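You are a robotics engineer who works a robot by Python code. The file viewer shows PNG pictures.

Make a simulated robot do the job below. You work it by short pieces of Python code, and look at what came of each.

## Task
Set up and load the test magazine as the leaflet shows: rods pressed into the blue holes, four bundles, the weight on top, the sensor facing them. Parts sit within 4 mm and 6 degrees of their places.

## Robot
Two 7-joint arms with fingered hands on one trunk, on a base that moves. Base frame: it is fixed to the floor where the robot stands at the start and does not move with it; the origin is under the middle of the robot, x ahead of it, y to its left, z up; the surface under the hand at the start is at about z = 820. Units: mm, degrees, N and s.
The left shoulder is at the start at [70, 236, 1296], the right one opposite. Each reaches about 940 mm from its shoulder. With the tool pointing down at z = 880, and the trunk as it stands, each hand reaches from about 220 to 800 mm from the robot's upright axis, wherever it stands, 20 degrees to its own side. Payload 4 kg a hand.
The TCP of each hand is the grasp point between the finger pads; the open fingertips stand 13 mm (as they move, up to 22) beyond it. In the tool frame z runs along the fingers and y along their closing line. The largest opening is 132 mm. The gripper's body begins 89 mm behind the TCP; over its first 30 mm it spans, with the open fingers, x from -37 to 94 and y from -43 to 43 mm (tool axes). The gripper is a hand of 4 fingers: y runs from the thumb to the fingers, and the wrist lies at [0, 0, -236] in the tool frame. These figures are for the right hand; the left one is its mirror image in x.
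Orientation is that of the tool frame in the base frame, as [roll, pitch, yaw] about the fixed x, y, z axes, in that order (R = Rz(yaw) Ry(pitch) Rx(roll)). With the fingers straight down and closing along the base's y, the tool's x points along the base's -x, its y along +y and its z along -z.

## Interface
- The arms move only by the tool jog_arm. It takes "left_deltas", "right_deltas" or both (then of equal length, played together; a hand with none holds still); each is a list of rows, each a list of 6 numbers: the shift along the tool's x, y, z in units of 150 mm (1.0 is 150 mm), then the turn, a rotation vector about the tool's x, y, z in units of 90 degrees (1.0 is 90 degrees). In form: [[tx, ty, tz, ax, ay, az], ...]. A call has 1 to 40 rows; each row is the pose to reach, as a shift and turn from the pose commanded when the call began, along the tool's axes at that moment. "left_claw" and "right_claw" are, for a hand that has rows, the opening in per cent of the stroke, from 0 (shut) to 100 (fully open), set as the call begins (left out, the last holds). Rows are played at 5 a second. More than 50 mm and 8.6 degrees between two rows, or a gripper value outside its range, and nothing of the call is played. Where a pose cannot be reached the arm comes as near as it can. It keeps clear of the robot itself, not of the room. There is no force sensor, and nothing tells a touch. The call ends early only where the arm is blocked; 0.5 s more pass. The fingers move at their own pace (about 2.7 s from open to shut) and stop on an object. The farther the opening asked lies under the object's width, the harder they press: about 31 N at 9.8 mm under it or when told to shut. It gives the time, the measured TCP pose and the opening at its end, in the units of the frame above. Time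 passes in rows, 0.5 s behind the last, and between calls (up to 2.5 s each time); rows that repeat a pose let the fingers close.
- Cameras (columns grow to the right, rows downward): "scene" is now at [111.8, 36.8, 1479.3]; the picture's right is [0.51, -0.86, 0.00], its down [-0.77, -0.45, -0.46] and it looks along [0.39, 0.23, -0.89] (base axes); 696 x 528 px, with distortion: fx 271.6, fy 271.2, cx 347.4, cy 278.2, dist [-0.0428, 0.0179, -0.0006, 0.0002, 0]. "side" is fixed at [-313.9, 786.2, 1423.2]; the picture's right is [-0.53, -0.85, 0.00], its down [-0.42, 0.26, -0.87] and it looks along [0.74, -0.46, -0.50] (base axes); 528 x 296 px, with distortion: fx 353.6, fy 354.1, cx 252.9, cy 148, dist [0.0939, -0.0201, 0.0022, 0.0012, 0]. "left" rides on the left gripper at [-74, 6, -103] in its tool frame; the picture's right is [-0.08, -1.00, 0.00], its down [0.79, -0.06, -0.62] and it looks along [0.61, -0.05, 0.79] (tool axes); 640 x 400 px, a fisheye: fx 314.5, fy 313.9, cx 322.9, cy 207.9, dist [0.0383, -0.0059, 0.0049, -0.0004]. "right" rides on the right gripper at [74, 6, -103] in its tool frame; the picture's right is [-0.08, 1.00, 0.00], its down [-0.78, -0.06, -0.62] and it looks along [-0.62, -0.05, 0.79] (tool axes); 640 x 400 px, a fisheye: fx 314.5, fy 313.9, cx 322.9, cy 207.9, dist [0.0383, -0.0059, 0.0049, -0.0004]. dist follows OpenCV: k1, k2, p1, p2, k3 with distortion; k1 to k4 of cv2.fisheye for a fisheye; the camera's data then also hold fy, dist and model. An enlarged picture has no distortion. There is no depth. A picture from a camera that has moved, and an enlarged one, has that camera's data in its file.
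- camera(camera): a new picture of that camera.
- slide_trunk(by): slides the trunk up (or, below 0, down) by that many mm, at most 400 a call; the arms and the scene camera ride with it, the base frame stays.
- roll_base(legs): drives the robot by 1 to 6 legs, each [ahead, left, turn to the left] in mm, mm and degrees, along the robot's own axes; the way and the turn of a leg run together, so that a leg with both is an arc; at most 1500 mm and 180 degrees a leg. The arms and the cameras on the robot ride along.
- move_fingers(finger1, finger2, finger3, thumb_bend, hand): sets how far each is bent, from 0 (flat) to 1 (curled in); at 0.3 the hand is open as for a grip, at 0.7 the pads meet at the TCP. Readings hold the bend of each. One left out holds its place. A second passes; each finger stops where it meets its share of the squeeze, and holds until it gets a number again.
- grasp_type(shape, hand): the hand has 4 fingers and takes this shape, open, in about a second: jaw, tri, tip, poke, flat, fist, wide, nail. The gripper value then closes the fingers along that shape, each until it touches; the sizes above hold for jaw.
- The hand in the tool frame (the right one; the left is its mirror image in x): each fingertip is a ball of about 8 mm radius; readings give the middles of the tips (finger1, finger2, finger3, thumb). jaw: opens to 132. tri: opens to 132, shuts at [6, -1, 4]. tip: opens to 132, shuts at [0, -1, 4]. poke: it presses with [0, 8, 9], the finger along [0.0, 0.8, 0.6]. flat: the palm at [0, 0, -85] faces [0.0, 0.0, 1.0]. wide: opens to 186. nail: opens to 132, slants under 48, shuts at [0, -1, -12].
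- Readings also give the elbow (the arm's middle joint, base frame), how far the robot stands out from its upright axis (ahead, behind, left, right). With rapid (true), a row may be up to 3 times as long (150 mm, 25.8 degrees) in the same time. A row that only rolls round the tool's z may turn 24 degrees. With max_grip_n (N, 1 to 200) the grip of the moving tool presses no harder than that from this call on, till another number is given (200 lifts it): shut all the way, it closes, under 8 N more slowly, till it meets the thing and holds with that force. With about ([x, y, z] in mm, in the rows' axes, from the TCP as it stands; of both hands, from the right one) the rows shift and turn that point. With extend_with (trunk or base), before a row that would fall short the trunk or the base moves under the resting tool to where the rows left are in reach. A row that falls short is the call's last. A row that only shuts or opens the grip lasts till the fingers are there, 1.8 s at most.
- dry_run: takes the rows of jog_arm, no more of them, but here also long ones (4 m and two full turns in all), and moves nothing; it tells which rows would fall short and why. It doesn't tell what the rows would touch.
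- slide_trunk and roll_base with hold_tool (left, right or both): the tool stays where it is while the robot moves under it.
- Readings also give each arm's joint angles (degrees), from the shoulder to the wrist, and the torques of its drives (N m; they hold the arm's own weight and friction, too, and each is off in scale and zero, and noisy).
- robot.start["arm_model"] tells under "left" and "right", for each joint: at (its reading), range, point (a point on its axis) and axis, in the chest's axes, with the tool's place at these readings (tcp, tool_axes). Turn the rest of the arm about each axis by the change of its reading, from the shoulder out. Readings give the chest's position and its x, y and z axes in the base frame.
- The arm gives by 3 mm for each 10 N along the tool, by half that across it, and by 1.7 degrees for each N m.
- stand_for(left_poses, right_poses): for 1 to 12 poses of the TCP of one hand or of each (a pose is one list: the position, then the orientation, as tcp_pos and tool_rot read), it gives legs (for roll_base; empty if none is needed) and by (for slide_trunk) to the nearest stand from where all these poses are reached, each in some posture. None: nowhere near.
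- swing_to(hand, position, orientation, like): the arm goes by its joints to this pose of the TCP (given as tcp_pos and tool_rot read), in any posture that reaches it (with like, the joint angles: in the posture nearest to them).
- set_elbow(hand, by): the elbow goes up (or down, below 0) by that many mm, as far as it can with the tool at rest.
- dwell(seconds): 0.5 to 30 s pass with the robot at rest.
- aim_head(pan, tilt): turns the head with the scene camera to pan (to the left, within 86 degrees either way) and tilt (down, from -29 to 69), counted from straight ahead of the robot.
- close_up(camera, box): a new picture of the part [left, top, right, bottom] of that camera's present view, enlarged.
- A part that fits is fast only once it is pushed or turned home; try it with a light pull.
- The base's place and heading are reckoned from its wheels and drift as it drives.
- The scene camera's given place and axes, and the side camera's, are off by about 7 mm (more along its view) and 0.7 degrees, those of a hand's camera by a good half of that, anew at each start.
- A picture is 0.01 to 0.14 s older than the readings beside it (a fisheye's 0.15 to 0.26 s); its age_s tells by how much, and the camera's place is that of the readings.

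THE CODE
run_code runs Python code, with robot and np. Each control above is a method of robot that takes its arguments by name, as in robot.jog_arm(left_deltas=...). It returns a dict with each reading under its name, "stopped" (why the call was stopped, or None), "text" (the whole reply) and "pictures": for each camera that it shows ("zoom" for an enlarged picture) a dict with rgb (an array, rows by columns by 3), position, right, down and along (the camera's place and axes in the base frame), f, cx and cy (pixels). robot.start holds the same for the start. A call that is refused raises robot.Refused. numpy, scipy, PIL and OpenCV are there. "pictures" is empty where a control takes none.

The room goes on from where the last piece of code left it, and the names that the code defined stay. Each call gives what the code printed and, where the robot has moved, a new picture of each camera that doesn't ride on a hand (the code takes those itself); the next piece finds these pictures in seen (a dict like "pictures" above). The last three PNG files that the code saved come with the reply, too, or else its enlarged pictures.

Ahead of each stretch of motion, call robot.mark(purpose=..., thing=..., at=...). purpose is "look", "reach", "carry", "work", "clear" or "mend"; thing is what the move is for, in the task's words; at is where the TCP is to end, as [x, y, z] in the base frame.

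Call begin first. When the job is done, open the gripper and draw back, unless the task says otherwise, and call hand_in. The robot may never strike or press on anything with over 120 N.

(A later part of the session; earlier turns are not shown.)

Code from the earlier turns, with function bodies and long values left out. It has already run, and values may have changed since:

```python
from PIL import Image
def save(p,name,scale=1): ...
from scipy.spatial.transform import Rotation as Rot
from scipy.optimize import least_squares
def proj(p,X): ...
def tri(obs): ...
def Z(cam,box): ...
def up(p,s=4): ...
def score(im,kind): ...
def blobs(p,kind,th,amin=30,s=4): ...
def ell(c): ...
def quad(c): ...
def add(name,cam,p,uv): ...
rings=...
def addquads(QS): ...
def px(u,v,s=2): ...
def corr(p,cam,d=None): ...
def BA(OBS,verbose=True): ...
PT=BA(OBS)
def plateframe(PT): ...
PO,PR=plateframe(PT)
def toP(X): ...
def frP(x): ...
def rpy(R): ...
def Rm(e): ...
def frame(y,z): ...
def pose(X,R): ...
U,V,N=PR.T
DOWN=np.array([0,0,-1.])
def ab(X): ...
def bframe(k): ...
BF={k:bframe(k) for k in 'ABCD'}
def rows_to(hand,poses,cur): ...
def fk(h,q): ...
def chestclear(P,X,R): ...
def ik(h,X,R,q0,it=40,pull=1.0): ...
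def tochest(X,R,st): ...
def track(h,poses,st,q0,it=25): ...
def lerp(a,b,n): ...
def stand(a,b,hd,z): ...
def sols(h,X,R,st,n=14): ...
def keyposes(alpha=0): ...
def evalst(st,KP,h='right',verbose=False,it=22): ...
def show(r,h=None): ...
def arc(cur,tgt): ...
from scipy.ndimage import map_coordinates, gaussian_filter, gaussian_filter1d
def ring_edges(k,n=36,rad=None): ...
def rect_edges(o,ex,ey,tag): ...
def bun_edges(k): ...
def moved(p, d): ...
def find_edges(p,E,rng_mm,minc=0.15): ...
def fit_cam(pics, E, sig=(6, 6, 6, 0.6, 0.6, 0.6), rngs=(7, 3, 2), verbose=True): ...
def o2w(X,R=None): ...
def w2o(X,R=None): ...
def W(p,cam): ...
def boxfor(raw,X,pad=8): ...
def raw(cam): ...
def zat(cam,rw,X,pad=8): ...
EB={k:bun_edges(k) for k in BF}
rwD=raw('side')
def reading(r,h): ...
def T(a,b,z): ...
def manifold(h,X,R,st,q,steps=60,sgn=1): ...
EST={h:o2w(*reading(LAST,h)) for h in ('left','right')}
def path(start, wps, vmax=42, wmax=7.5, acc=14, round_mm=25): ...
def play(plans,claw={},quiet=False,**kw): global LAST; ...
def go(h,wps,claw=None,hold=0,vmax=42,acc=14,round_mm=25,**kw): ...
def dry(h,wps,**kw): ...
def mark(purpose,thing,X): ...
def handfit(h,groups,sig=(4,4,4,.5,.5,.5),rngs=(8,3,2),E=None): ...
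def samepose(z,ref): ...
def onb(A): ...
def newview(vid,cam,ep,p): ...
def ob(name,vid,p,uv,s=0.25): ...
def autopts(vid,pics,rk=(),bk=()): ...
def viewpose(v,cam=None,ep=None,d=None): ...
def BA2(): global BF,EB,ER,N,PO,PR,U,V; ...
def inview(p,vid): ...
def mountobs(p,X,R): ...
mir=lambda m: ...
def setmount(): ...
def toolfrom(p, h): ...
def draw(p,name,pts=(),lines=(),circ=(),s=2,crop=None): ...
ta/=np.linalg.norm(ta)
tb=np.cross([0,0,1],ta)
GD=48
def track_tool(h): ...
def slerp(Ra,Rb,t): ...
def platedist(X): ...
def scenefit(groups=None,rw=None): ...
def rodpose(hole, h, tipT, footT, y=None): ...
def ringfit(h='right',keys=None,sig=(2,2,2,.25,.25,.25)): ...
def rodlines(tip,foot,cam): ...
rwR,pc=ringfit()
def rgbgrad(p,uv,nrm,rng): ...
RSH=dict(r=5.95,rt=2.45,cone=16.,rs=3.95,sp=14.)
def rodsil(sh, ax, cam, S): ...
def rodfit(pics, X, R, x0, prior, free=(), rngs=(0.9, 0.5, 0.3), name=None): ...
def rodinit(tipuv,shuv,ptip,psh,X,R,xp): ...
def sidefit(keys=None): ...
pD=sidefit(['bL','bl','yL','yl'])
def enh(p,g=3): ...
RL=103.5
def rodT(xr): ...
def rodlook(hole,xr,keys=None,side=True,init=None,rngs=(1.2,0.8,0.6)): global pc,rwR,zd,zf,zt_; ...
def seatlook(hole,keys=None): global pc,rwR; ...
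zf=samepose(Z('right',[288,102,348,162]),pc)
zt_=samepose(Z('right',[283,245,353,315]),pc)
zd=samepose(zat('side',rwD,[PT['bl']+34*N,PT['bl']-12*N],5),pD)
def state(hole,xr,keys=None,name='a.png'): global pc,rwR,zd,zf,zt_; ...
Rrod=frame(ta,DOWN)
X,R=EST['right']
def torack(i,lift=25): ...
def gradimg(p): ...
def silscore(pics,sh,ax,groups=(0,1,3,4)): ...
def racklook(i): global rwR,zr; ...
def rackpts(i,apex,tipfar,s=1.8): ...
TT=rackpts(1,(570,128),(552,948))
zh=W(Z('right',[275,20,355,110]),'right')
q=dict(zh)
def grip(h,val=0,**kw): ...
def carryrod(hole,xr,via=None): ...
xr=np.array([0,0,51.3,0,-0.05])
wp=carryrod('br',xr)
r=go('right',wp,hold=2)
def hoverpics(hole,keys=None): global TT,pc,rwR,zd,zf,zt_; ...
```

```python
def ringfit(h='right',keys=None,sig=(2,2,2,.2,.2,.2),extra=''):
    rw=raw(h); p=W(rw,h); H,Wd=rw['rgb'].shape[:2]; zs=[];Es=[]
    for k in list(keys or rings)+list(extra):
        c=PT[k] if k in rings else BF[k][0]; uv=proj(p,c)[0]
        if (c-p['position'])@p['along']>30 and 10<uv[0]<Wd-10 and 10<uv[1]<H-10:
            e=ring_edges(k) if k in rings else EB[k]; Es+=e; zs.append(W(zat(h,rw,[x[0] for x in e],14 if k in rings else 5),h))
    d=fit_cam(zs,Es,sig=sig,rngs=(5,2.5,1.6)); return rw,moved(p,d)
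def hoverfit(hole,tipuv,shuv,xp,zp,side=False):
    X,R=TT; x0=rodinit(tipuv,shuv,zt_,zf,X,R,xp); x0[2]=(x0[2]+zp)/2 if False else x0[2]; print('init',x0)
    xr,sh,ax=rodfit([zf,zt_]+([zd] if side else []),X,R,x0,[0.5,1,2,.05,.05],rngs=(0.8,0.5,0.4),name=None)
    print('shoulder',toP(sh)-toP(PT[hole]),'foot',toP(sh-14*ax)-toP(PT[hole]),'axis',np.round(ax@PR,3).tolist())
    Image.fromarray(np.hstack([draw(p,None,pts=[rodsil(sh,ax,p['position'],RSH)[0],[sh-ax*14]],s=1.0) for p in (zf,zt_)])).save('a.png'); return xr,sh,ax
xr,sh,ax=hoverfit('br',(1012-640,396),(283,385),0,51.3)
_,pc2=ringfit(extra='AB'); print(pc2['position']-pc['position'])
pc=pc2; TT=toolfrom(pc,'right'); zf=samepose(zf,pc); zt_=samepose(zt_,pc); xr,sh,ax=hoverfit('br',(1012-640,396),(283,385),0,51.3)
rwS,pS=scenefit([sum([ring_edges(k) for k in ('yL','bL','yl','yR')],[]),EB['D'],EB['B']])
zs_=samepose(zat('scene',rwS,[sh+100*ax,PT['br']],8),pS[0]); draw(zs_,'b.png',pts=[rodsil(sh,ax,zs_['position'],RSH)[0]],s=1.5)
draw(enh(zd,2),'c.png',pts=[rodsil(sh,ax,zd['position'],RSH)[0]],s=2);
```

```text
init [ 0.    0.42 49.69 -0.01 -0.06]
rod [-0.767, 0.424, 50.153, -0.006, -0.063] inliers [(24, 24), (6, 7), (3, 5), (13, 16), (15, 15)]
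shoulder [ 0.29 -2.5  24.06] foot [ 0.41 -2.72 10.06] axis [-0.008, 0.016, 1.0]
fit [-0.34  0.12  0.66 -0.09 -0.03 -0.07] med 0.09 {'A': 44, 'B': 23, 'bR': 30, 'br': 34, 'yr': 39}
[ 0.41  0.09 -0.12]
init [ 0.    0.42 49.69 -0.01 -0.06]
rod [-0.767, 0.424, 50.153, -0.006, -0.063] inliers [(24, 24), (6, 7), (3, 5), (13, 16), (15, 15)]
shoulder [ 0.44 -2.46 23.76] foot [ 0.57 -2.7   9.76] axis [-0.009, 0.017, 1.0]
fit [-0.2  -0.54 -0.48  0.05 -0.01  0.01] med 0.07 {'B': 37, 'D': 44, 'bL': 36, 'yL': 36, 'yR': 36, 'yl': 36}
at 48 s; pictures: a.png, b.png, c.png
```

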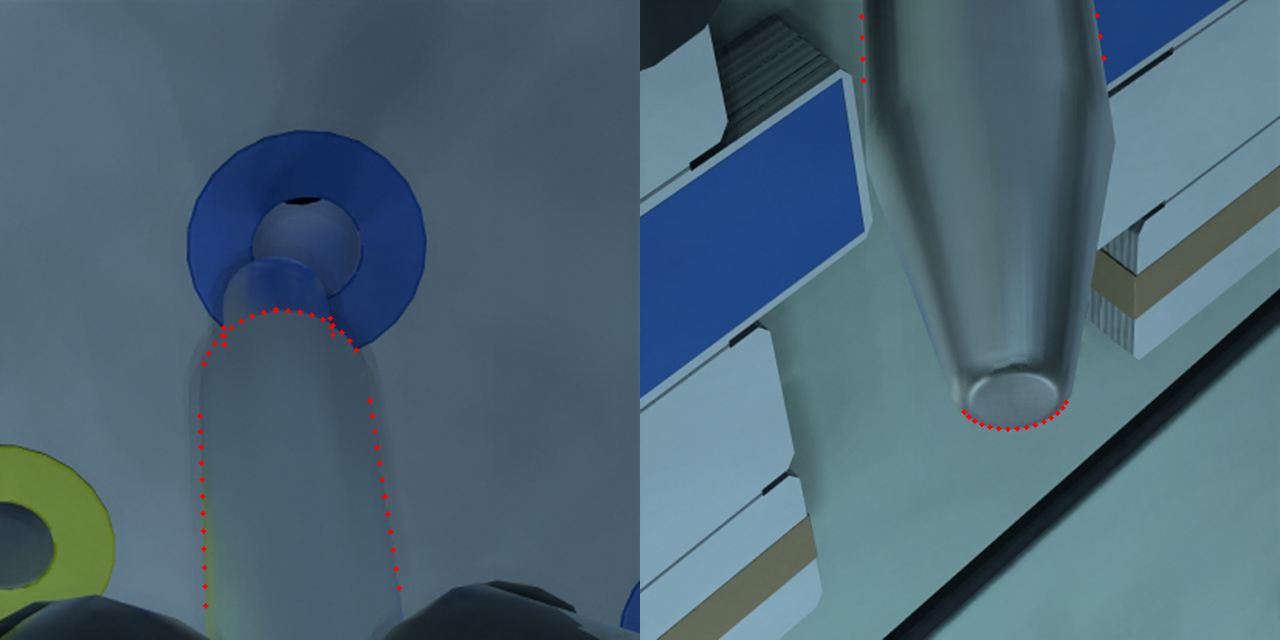

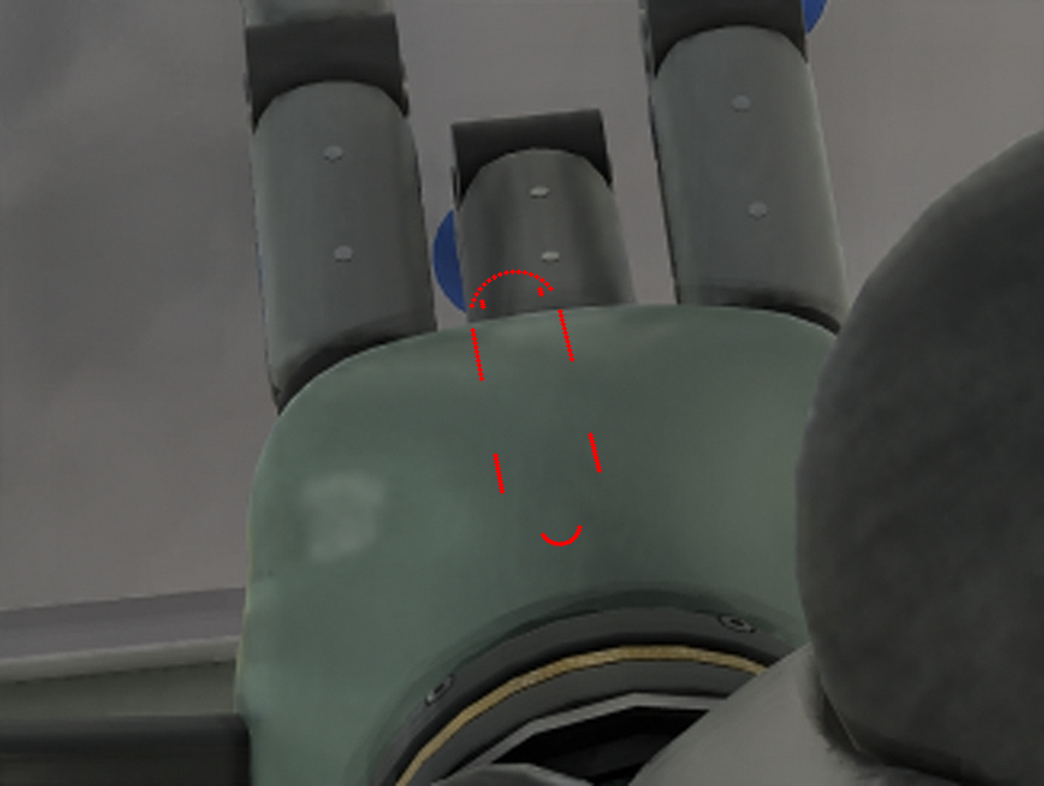

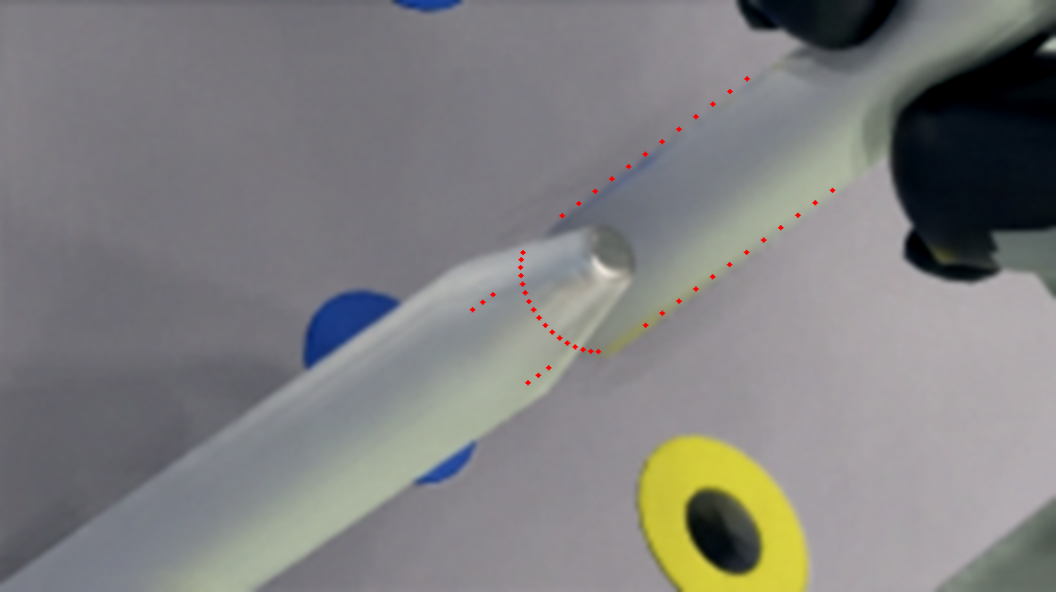

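```python
def refit(hole,xr,side=False,extra='',keys=None):
    global zf,zt_,zd,rwR,pc,TT
    rwR,pc=ringfit(keys=keys,extra=extra); TT=X,R=toolfrom(pc,'right'); E=EST['right']; print('tool-est',E[1].T@(X-E[0]),np.degrees(Rot.from_matrix(E[1].T@R).as_rotvec()))
    zf=samepose(Z('right',[288,102,348,162]),pc); zt_=samepose(Z('right',[275,240,365,330]),pc); pics=[zf,zt_]
    if side: zd=samepose(zat('side',rwD,[PT[hole]+40*N,PT[hole]-8*N],5),pD); pics.append(zd)
    xr,sh,ax=rodfit(pics,X,R,xr[:5],[0.5,1,0.7,.05,.05],rngs=(0.9,0.6,0.5))
    print('shoulder',toP(sh)-toP(PT[hole]),'foot',toP(sh-14*ax)-toP(PT[hole]),'axis',np.round(ax@PR,3).tolist())
    im=np.hstack([draw(p,None,pts=[rodsil(sh,ax,p['position'],RSH)[0],[sh-ax*14]],s=1.0) for p in pics[:2]])
    if side: im=np.vstack([im,draw(enh(zd,2),None,pts=[rodsil(sh,ax,zd['position'],RSH)[0]],s=1280/528)[:,:1280]])
    Image.fromarray(im).save('a.png'); return xr,sh,ax
EST['right']=TT
tgt=rodpose('br',2.0,*rodT(xr))
r=go('right',[tgt+(5,)],hold=1)
xr,sh,ax=refit('br',xr,extra='AB')
```

```text
right rows 3 stopped None meas-est(tool) [-0.28  2.03  0.31] [-0.13  0.24  0.01] gap 10.2 q [ 46.  35. -99. 119. -40. -92. 146.] chest z 1444.9
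fit [-0.03 -1.65  0.09 -0.06 -0.   -0.11] med 0.08 {'A': 42, 'B': 22, 'bR': 16, 'br': 30, 'yr': 35}
tool-est [-0.97  1.24  1.1 ] [-0.11  0.09  0.12]
rod [-1.152, 0.418, 50.51, 0.012, -0.083] inliers [(23, 24), (8, 8), (4, 6), (17, 17), (12, 15)]
shoulder [ 0.44  0.47 14.56] foot [0.18 0.21 0.56] axis [0.019, 0.018, 1.0]
at 49 s; pictures: scene, side, a.png
```

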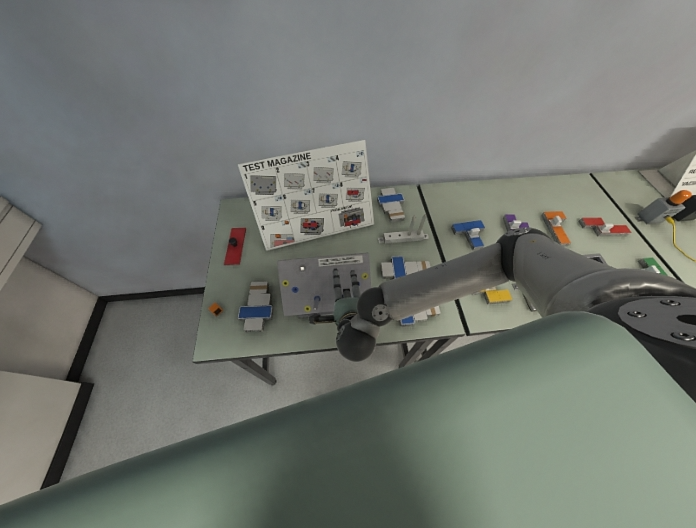

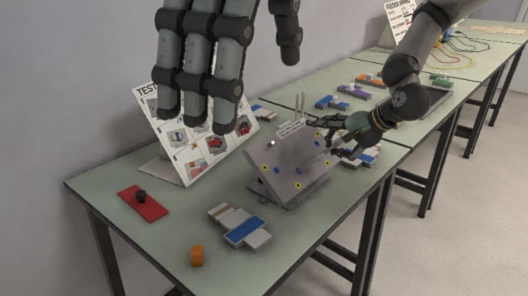

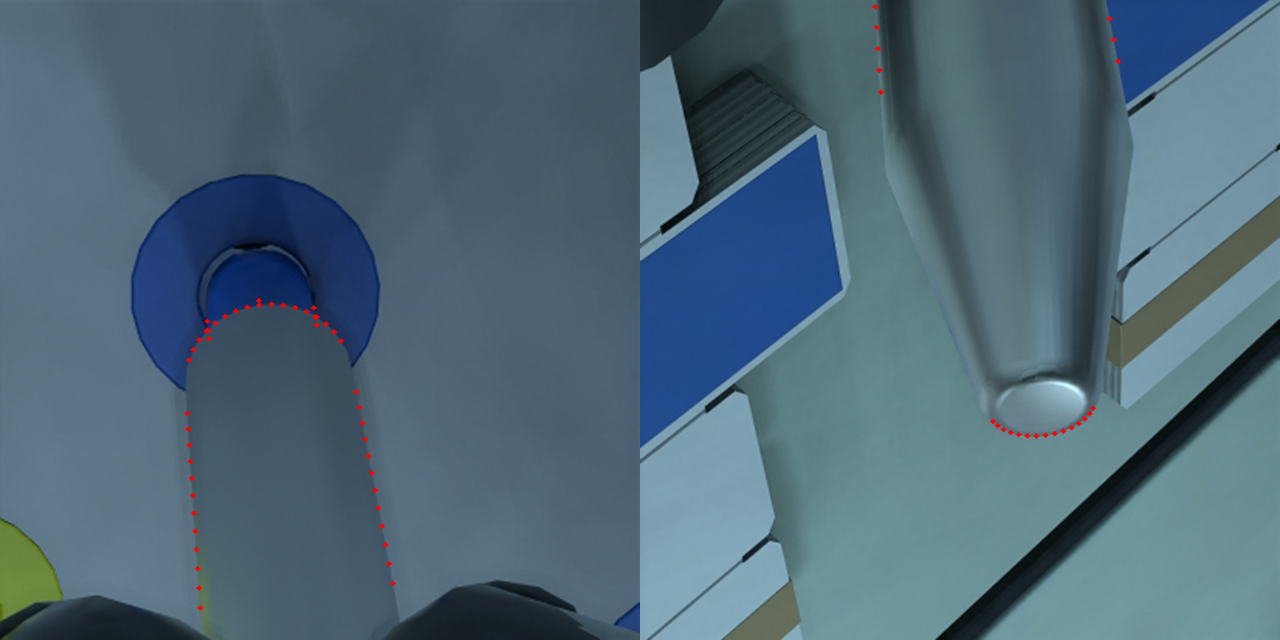

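```python
def pressin(hole,sh,ax,extra=8.0):
    X,R=EST['right']=TT; p=toP(sh)-toP(PT[hole]); foot=toP(sh-14*ax)-toP(PT[hole]); g=toP(sh+47*ax)-toP(PT[hole])
    c0=-0.7*(foot[0]*U+foot[1]*V); c1=-(g[0]*U+g[1]*V)+0.7*U; D=p[2]-0.9+extra
    ds=[1.5,4.5,8,12,15.5,18.5,D-1.5,D]
    mark('work','rod',X-N*(p[2]-0.9))
    r=play({'right':[(X+c0+(c1-c0)*np.clip((d-4)/8,0,1)-d*N,R) for d in ds]}); print(r['right_joint torques'])
def seatcheck(hole,extra=''):
    global rwR,pc
    rwR,pc=ringfit(extra=extra); X,R=toolfrom(pc,'right'); E=EST['right']; print('tool-est',E[1].T@(X-E[0]),'tool',toP(X)-toP(PT[hole]))
    zf=samepose(Z('right',[288,105,348,165]),pc); zt_=samepose(Z('right',[278,240,368,330]),pc)
    return (X,R),np.hstack([draw(p,None,pts=[rodsil(PT[hole]+0.9*N,N,p['position'],RSH)[0]],s=1.0) for p in (zf,zt_)])
pressin('br',sh,ax)
T1,im1=seatcheck('br','AB'); Image.fromarray(im1).save('a.png')
```

```text
right rows 8 stopped None meas-est(tool) [ 1.26  0.29 -6.03] [-0.32  0.15  0.03] gap 11.1 q [  50.   33. -104.  115.  -39.  -89.  150.] chest z 1445.4
[14.18, 4.45, 5.5, 0.72, 0.78, 0.09, -0.11]
fit [ 1.74 -0.33  0.89 -0.24  0.13 -0.22] med 0.11 {'A': 40, 'B': 15, 'br': 31, 'yr': 10}
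tool-est [ 1.09 -0.2  -4.52] tool [-1.49 -1.17 48.04]
at 51 s; pictures: scene, side, a.png
```

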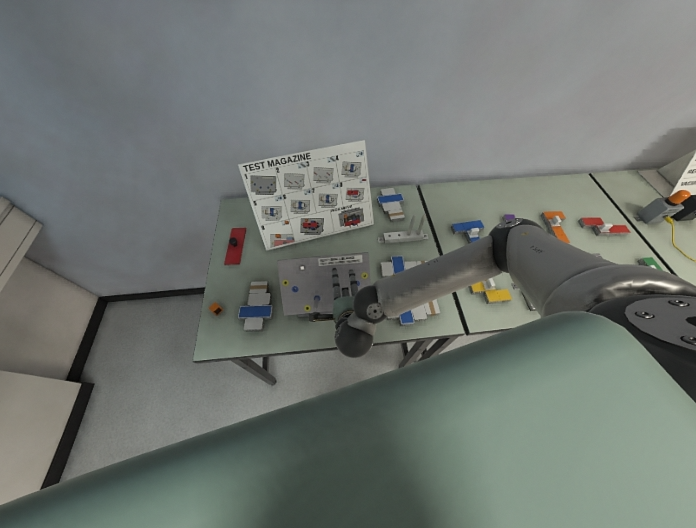

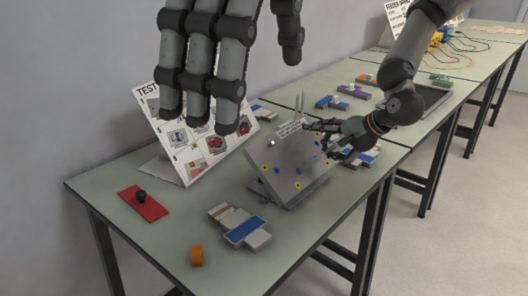

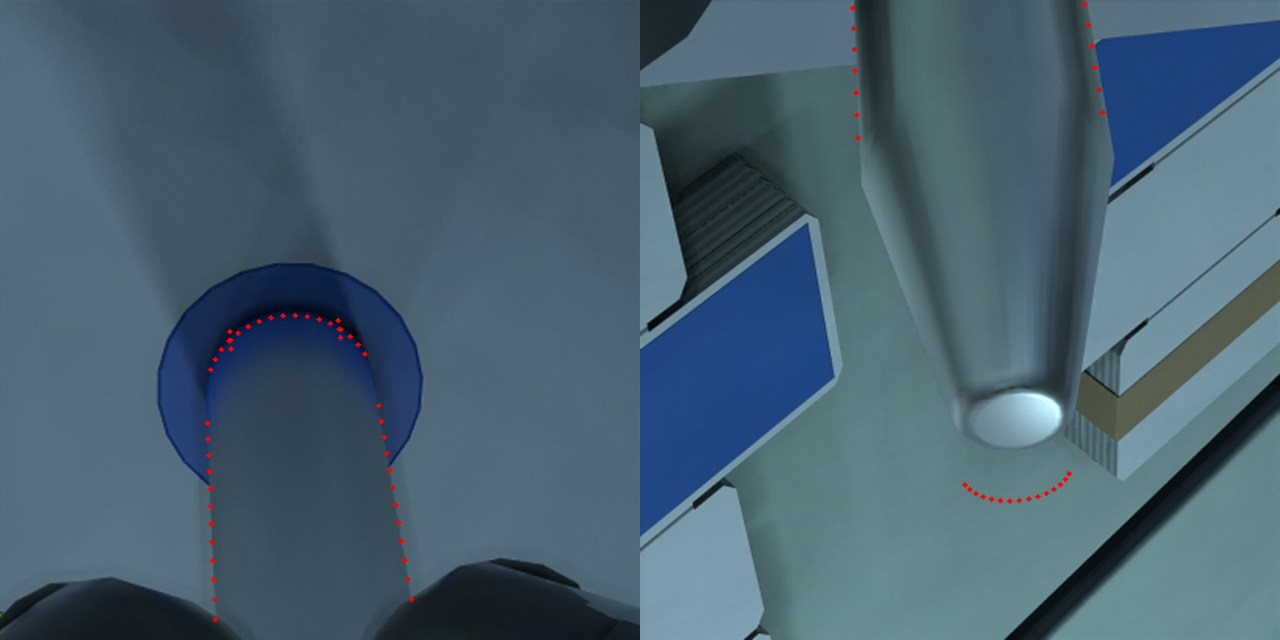

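```python
X,R=EST['right']
r=play({'right':[(X+d*N,R) for d in (4,7.5,9.5)]}); print(r['right_joint torques'])
T2,im2=seatcheck('br','AB'); Image.fromarray(np.vstack([im1,im2])).save('a.png')
```

```text
right rows 3 stopped None meas-est(tool) [0.92 2.11 1.65] [0.08 0.15 0.03] gap 10.7 q [  49.   34. -102.  116.  -39.  -90.  148.] chest z 1444.8
[15.18, 1.87, 6.21, 7.01, 0.83, -0.91, -0.19]
fit [ 0.21 -0.52 -0.61 -0.17  0.05 -0.15] med 0.08 {'A': 39, 'B': 15, 'br': 31, 'yr': 15}
tool-est [0.55 0.6  3.01] tool [-1.    0.11 50.07]
at 52 s; pictures: scene, side, a.png
```

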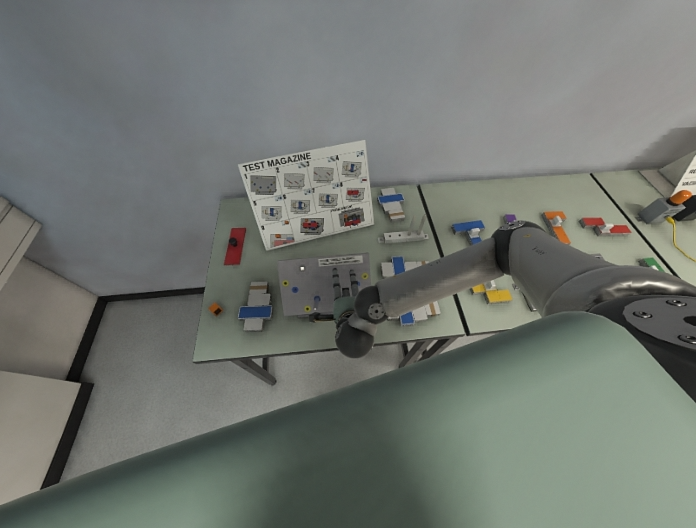

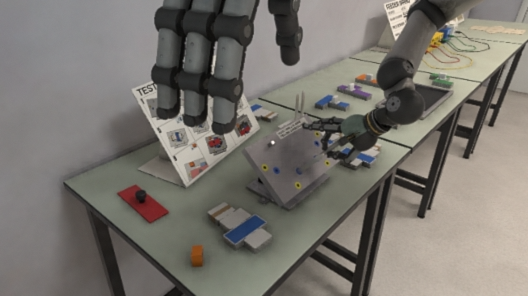

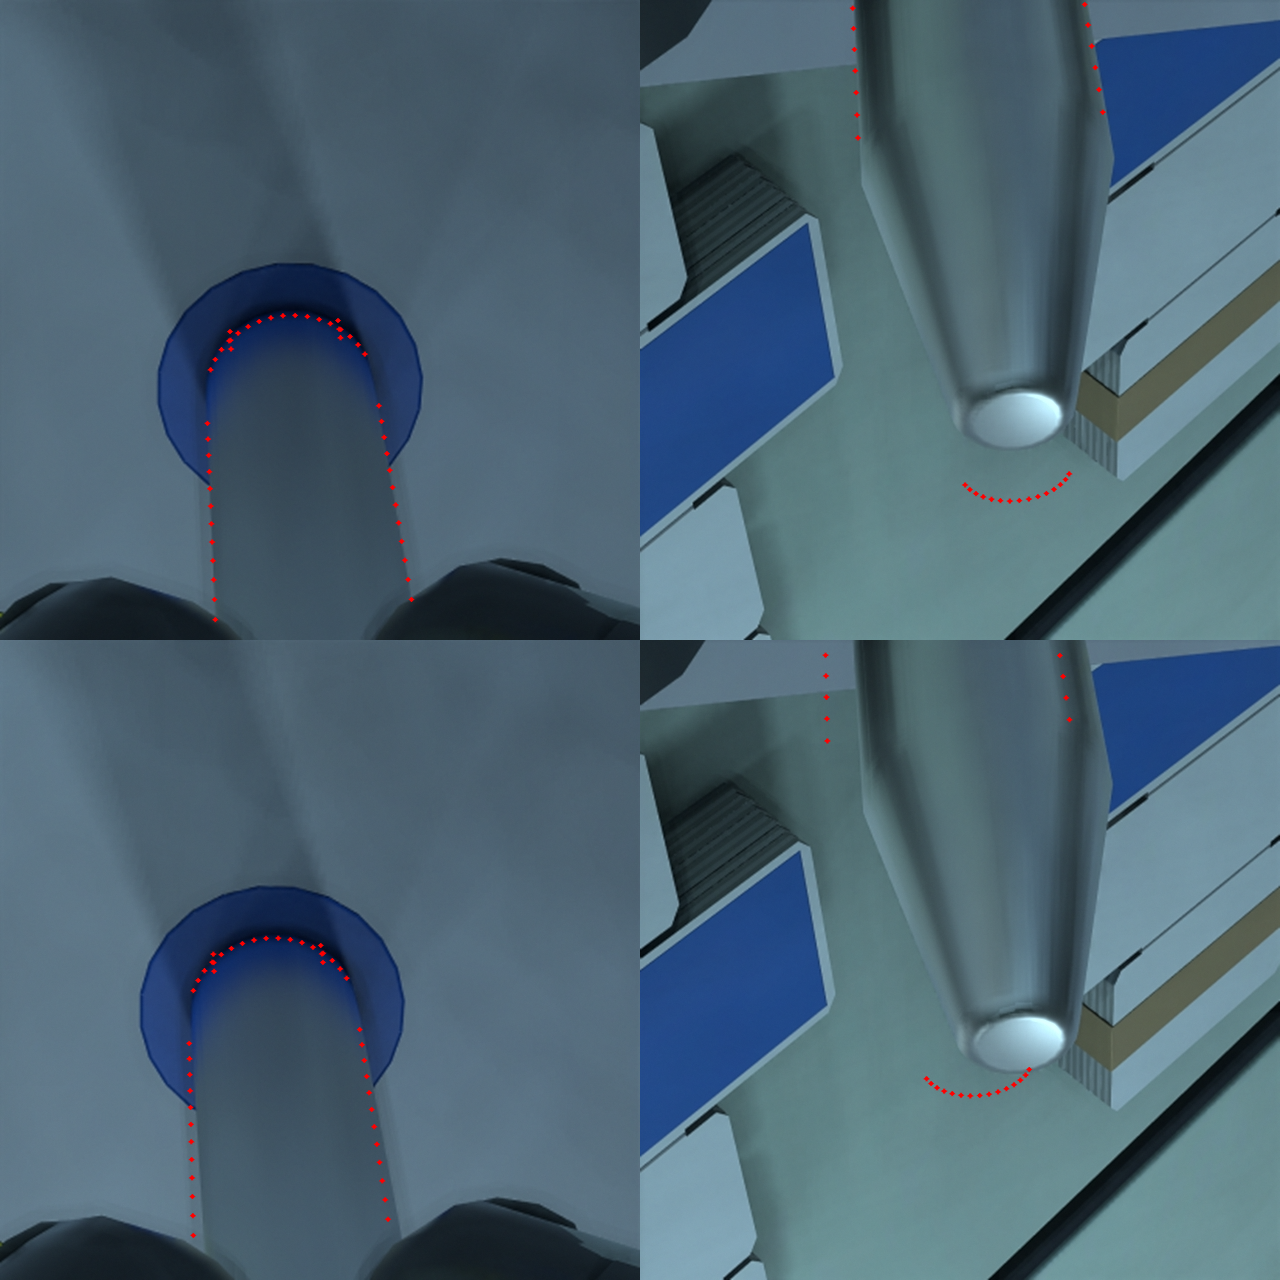

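```python
X,R=EST['right']
mark('clear','rod',X+U*45+N*12)
r=play({'right':[(X-3*N,R)]*3},{'right':32})
wp=torack(2); dry('right',wp)
mark('reach','rod',wp[-1][0])
r=go('right',wp,hold=2)
def rackpic(i):
    global rwR,zr
    rwR,p,(X,R)=track_tool('right'); zr=W(Z('right',[235,105,405,335]),'right')
    P,D,G=rodsil(PT[f'tip{i}']-[0,0,RL],np.array([0,0,1.]),zr['position'],RSH); print(proj(zr,[P[G==3][8],P[G==4][7]])*1.8+0.4); save(zr,'a.png',1.8)
rackpic(2)
```

```text
right rows 3 stopped None meas-est(tool) [1.65 1.5  0.11] [0.08 0.22 0.1 ] gap 25.8 q [  50.   34. -103.  116.  -39.  -89.  149.] chest z 1445.0
16 every row is in reach
right rows 18 stopped None meas-est(tool) [ 0.89  0.13 -2.01] [ 0.    0.2  -0.07] gap 42.0 q [ 46.  17.  10.  31. -21. -78.  13.] chest z 1444.5
cam-tool minus est (tool axes) [ 1.79 -0.67 -1.21] [ 0.08  0.09 -0.03]
[[574.15 124.28]
 [560.04 906.25]]
at 58 s; pictures: scene, side, a.png
```

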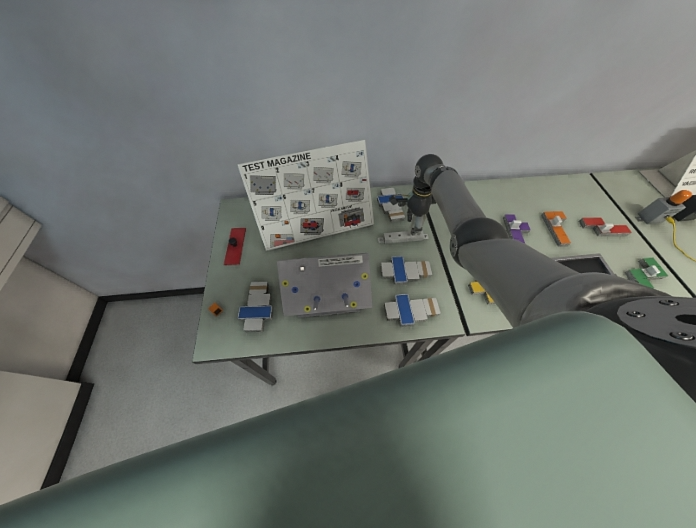

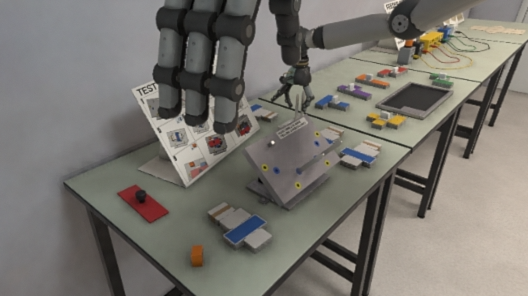

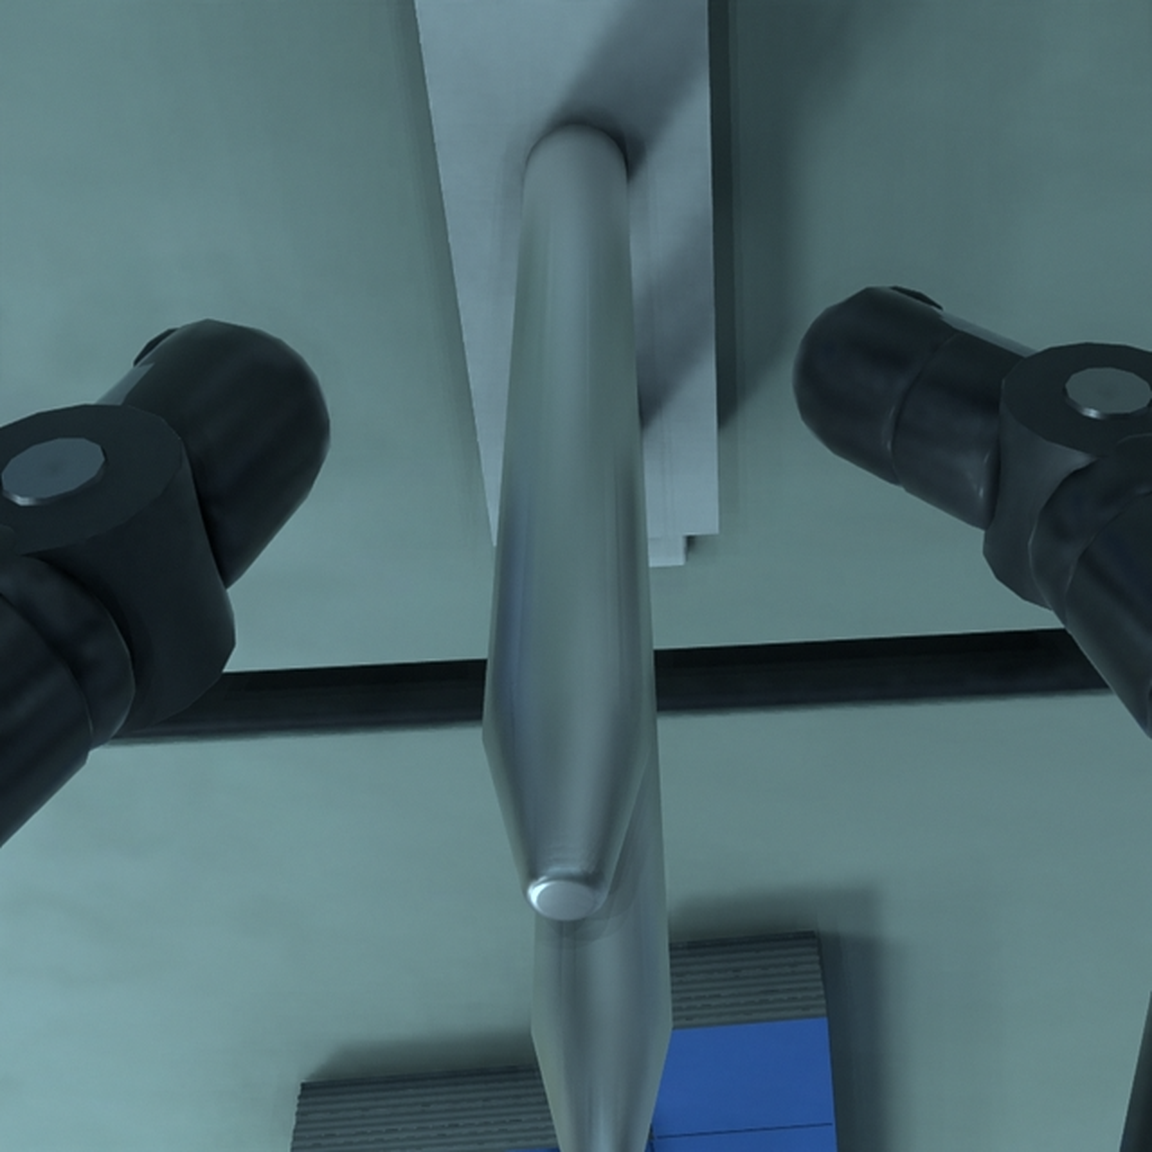

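```python
TT=rackpts(2,(578,122),(566,921))
EST['right']=TT
xr=np.array([-0.5,0.3,53,0,-0.06])
via=lambda Xh,Rh:[(frP([60,72,128]),Rh),(frP([-75,68,125]),Rh),(Xh+N*25+V*6,Rh)]
wp=carryrod('bL',xr,via); dry('right',wp)
def handpts(gap=10):
    g=gap/2; L=[]
    def seg(a,b,r_,xs=(0,)):
        for x in xs:
            for t in np.linspace(0,1,6): L.append(np.r_[np.array(a)*(1-t)+np.array(b)*t+[x,0,0],r_])
    k=-(g+9); seg([0,k,4],[0,k-14,-10],10); seg([0,k-14,-10],[0,min(-50,k-8),-30],13); seg([0,min(-50,k-8),-30],[0,-30,-82],13)
    k=g+8; seg([0,k,5],[0,k+14,-8],9,(-23,0,23)); seg([0,k+14,-8],[0,max(48,k+6),-32],11,(-23,0,23)); seg([0,max(48,k+6),-32],[0,30,-82],11,(-23,0,23))
    for y in (-25,0,25):
        for x in (-22,0,22): L.append([x,y,-103,18])
    L.append([76,6,-108,20]); return np.array(L)
def rodclear(pp,holes,HP,extra=None):
    out=[]
    for X,R in pp:
        P=toP(X+HP[:,:3]@R.T); m=1e9
        for k in holes:
            c=toP(PT[k]); d=np.linalg.norm(np.c_[P[:,:2]-c[:2],P[:,2]-np.clip(P[:,2],0,100)],axis=1)-6-HP[:,3]; m=min(m,d.min())
        out.append((round(m),round(float((platedist(X+HP[:,:3]@R.T)-HP[:,3]).min()))))
    return out
HP=np.vstack([handpts(),[[0,-0.06*z_,z_,6] for z_ in range(-50,63,8)]])
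print(rodclear(path(EST['right'],wp),['bl','br'],HP))
```

```text
shift [ 1.08  0.5  -1.95] [-0.35 -0.    0.17  0.  ] rod middle in tool [-0.71  1.18  5.25]
21 every row is in reach
[(315, 175), (317, 177), (317, 178), (310, 174), (284, 148), (255, 120), (228, 104), (197, 85), (169, 69), (148, 71), (135, 67), (109, 61), (74, 55), (47, 58), (36, 59), (47, 58), (33, 58), (37, 50), (42, 35), (44, 18), (44, 7)]
at 58 s; pictures: scene, side
```

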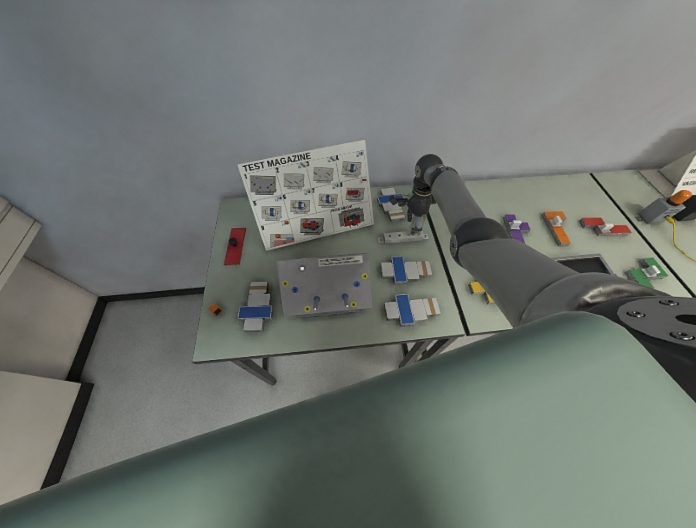

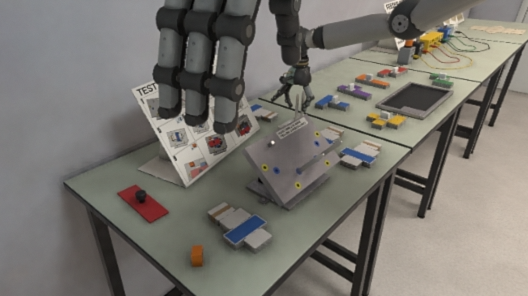

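```python
X,R=TT
r=play({'right':[(X+R@[-0.3,0.6,0],R)]*9},{'right':0}); print(r['right_fingertips'])
assert r['right_finger_gap']<12
wp=carryrod('bL',xr,via)
mark('carry','rod',wp[-1][0]-22*N)
r=go('right',wp,hold=2)
hoverpics('bL')
```

```text
right rows 9 stopped None meas-est(tool) [ 1.93  0.73 -0.05] [-0.18  0.11 -0.04] gap 9.1 q [ 46.  17.  10.  31. -21. -78.  13.] chest z 1444.5
[[22.7, 85.0, 1.0], [0.3, 10.5, 3.5], [-23.8, 85.6, 0.4], [-0.2, -12.2, 2.0]]
right rows 23 stopped None meas-est(tool) [ 0.55 -0.45 -2.05] [-0.01  0.33 -0.18] gap 9.1 q [  32.   10.  -72.  100.  -62. -101.  143.] chest z 1445.5
fit [-0.17  0.13 -0.02 -0.06 -0.13  0.05] med 0.08 {'bL': 35, 'bR': 68, 'br': 68, 'yL': 46, 'yR': 72, 'yl': 45}
tool-est [ 0.95 -1.39 -1.68] [-0.11  0.29 -0.22]
at 67 s; pictures: scene, side, a.png
```

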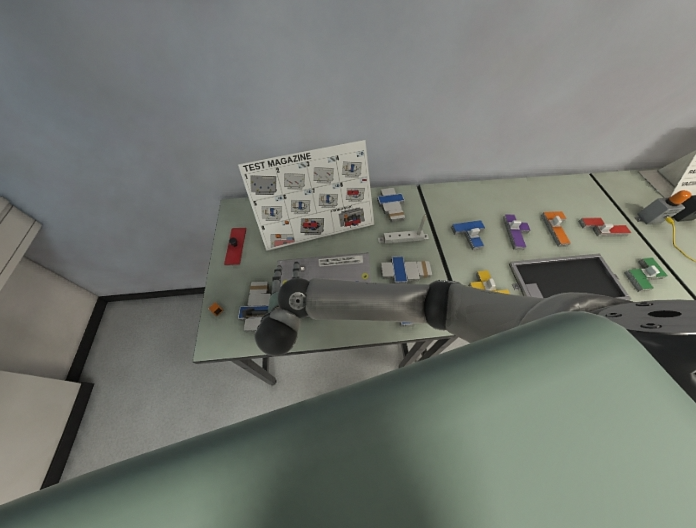

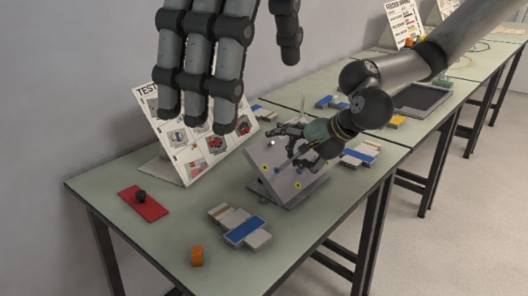

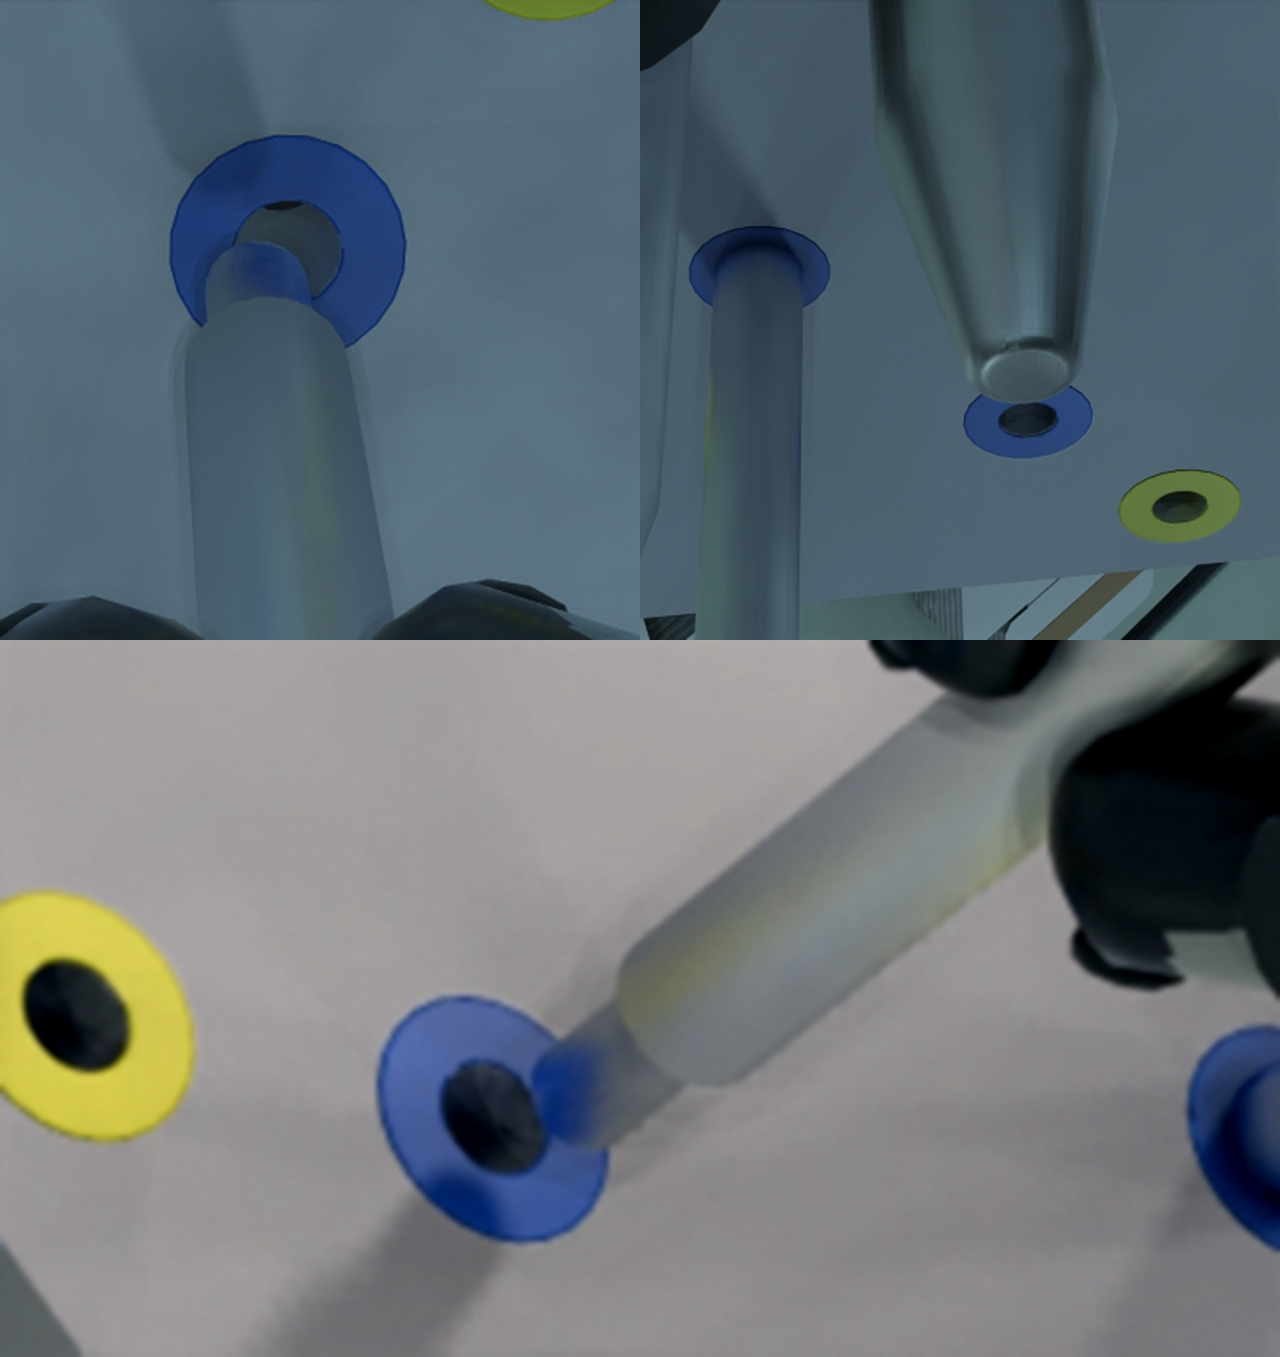

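```python
xr,sh,ax=hoverfit('bL',(1025-640,371),(266,371),-1.0,53,side=True)
EST['right']=TT
tgt=rodpose('bL',2.3,*rodT(xr)); tgt=(tgt[0]-0.35*U-0.4*V,tgt[1])
assert np.linalg.norm(tgt[0]-TT[0])<12
r=go('right',[tgt+(5,)],hold=1)
xr,sh,ax=refit('bL',xr,side=True)
```

```text
init [-1.    0.12 52.31  0.01 -0.08]
rod [-1.086, 0.133, 51.986, 0.008, -0.079] inliers [(48, 48), (4, 6), (10, 11), (31, 34), (14, 15)]
shoulder [-1.01 -2.43 24.54] foot [-1.19 -2.66 10.54] axis [0.013, 0.016, 1.0]
right rows 3 stopped None meas-est(tool) [-0.91  1.07 -0.16] [ 0.25 -0.47  0.13] gap 9.1 q [  34.    9.  -73.   98.  -62. -101.  145.] chest z 1445.5
fit [-1.93 -2.27  1.19  0.24 -0.05  0.14] med 0.08 {'bL': 35, 'bR': 88, 'br': 69, 'yL': 43, 'yR': 72, 'yl': 43}
tool-est [-0.53  1.34 -0.56] [ 0.17 -0.19  0.16]
rod [-4.478, 0.047, 55.567, 0.046, -0.08] inliers [(32, 48), (3, 7), (9, 12), (33, 34), (14, 15)]
shoulder [ 1.77  0.57 13.38] foot [ 1.28  0.51 -0.61] axis [0.035, 0.004, 0.999]
at 68 s; pictures: scene, side, a.png
```

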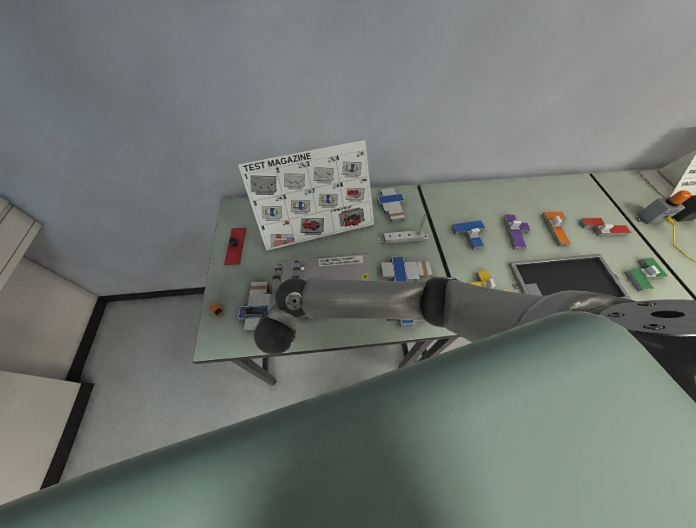

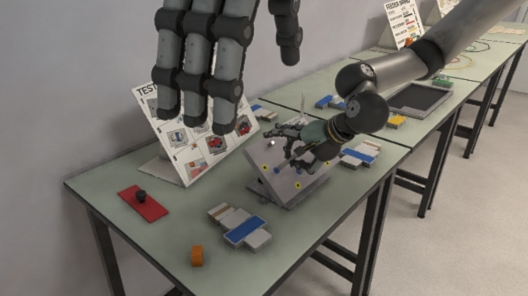

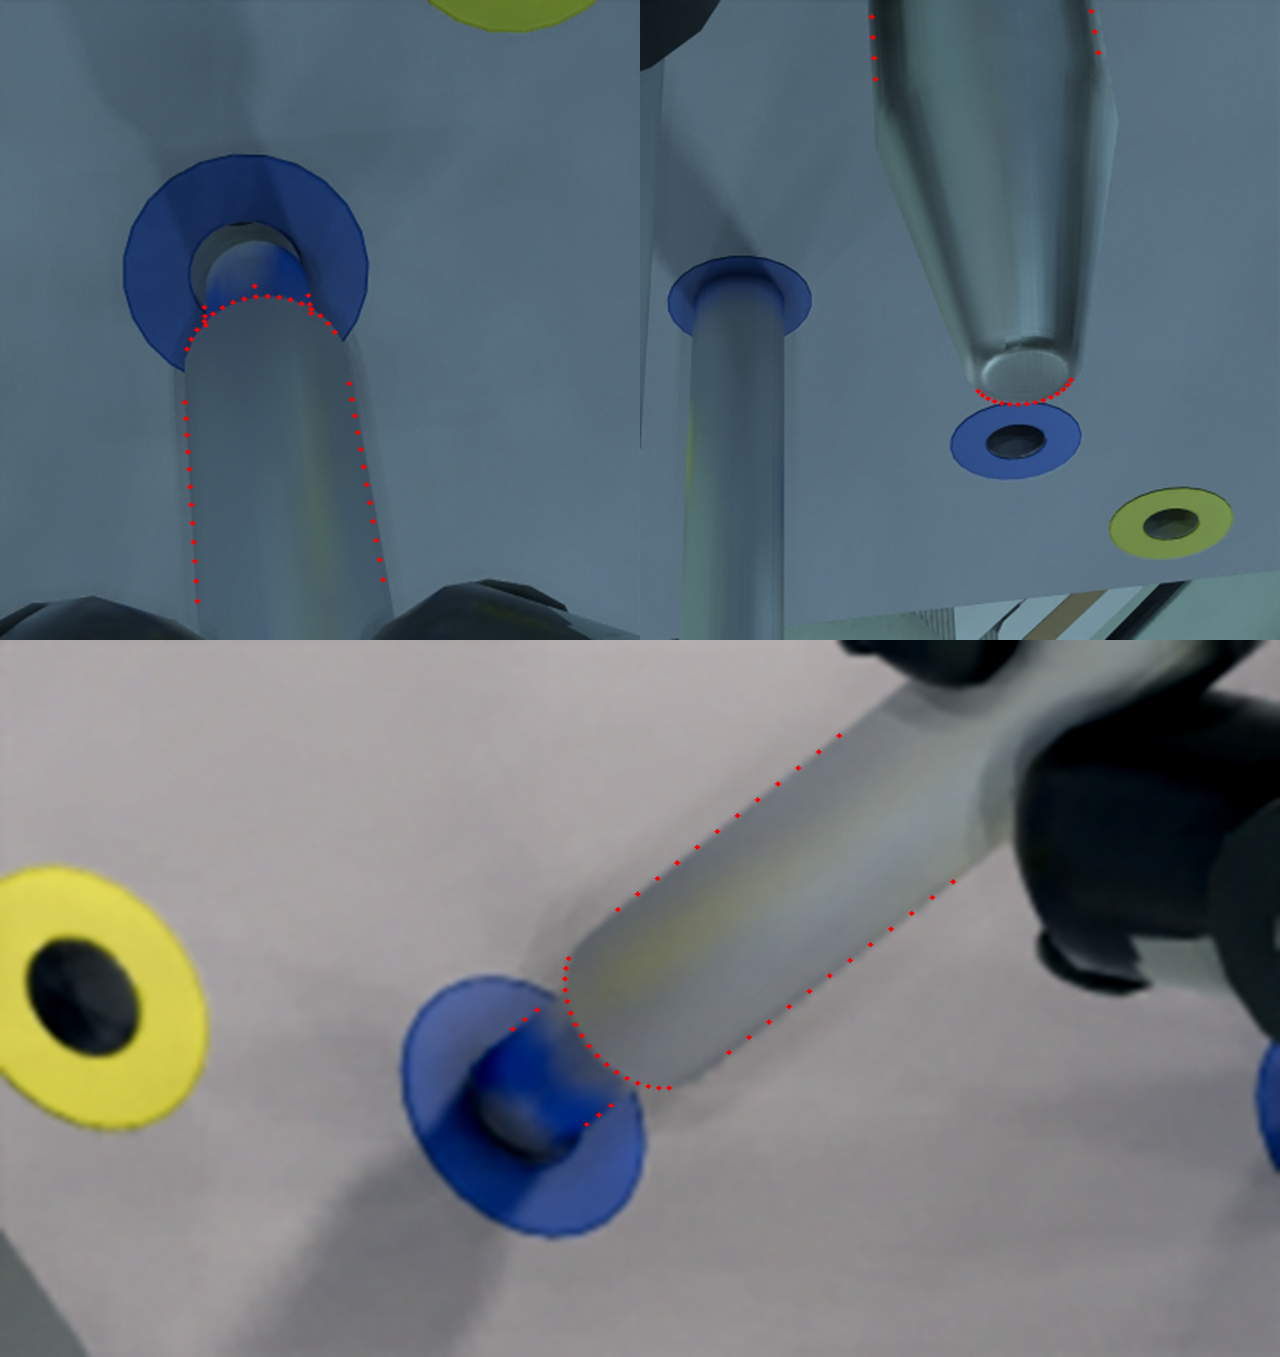

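```python
print(rwR['age_s'],zd['age_s'])
r=robot.dwell(seconds=0.5); LAST=r
xr=np.array([-1.086,0.133,51.986,0.008,-0.079])
xa,sh,ax=refit('bL',xr,side=False)
pD=sidefit(['bL','yL','yl'])
xr,sh,ax=refit('bL',xr,side=True)
```

```text
0.185 0.036
fit [-1.59 -1.74  0.16 -0.03 -0.18 -0.02] med 0.08 {'bL': 34, 'bR': 74, 'br': 69, 'yL': 43, 'yR': 72, 'yl': 43}
tool-est [-0.71  1.18 -0.07] [ 0.12 -0.47  0.09]
rod [-1.442, 0.105, 52.396, 0.025, -0.08] inliers [(23, 24), (4, 6), (4, 6), (17, 17), (14, 15)]
shoulder [ 0.33  0.57 16.05] foot [0.21 0.52 2.05] axis [0.009, 0.003, 1.0]
fit [ 0.5  -0.27 -0.01  0.04 -0.02 -0.01] med 0.06 {'bL': 32, 'yL': 36, 'yl': 36}
fit [-1.58 -1.74  0.16 -0.04 -0.18 -0.02] med 0.08 {'bL': 34, 'bR': 74, 'br': 69, 'yL': 43, 'yR': 72, 'yl': 43}
tool-est [-0.71  1.18 -0.07] [ 0.12 -0.47  0.09]
rod [-2.557, 0.085, 53.572, 0.038, -0.079] inliers [(47, 48), (7, 7), (10, 12), (34, 34), (14, 15)]
shoulder [ 0.79  0.56 14.88] foot [0.49 0.52 0.88] axis [0.022, 0.003, 1.0]
at 68 s; pictures: scene, side, a.png
```

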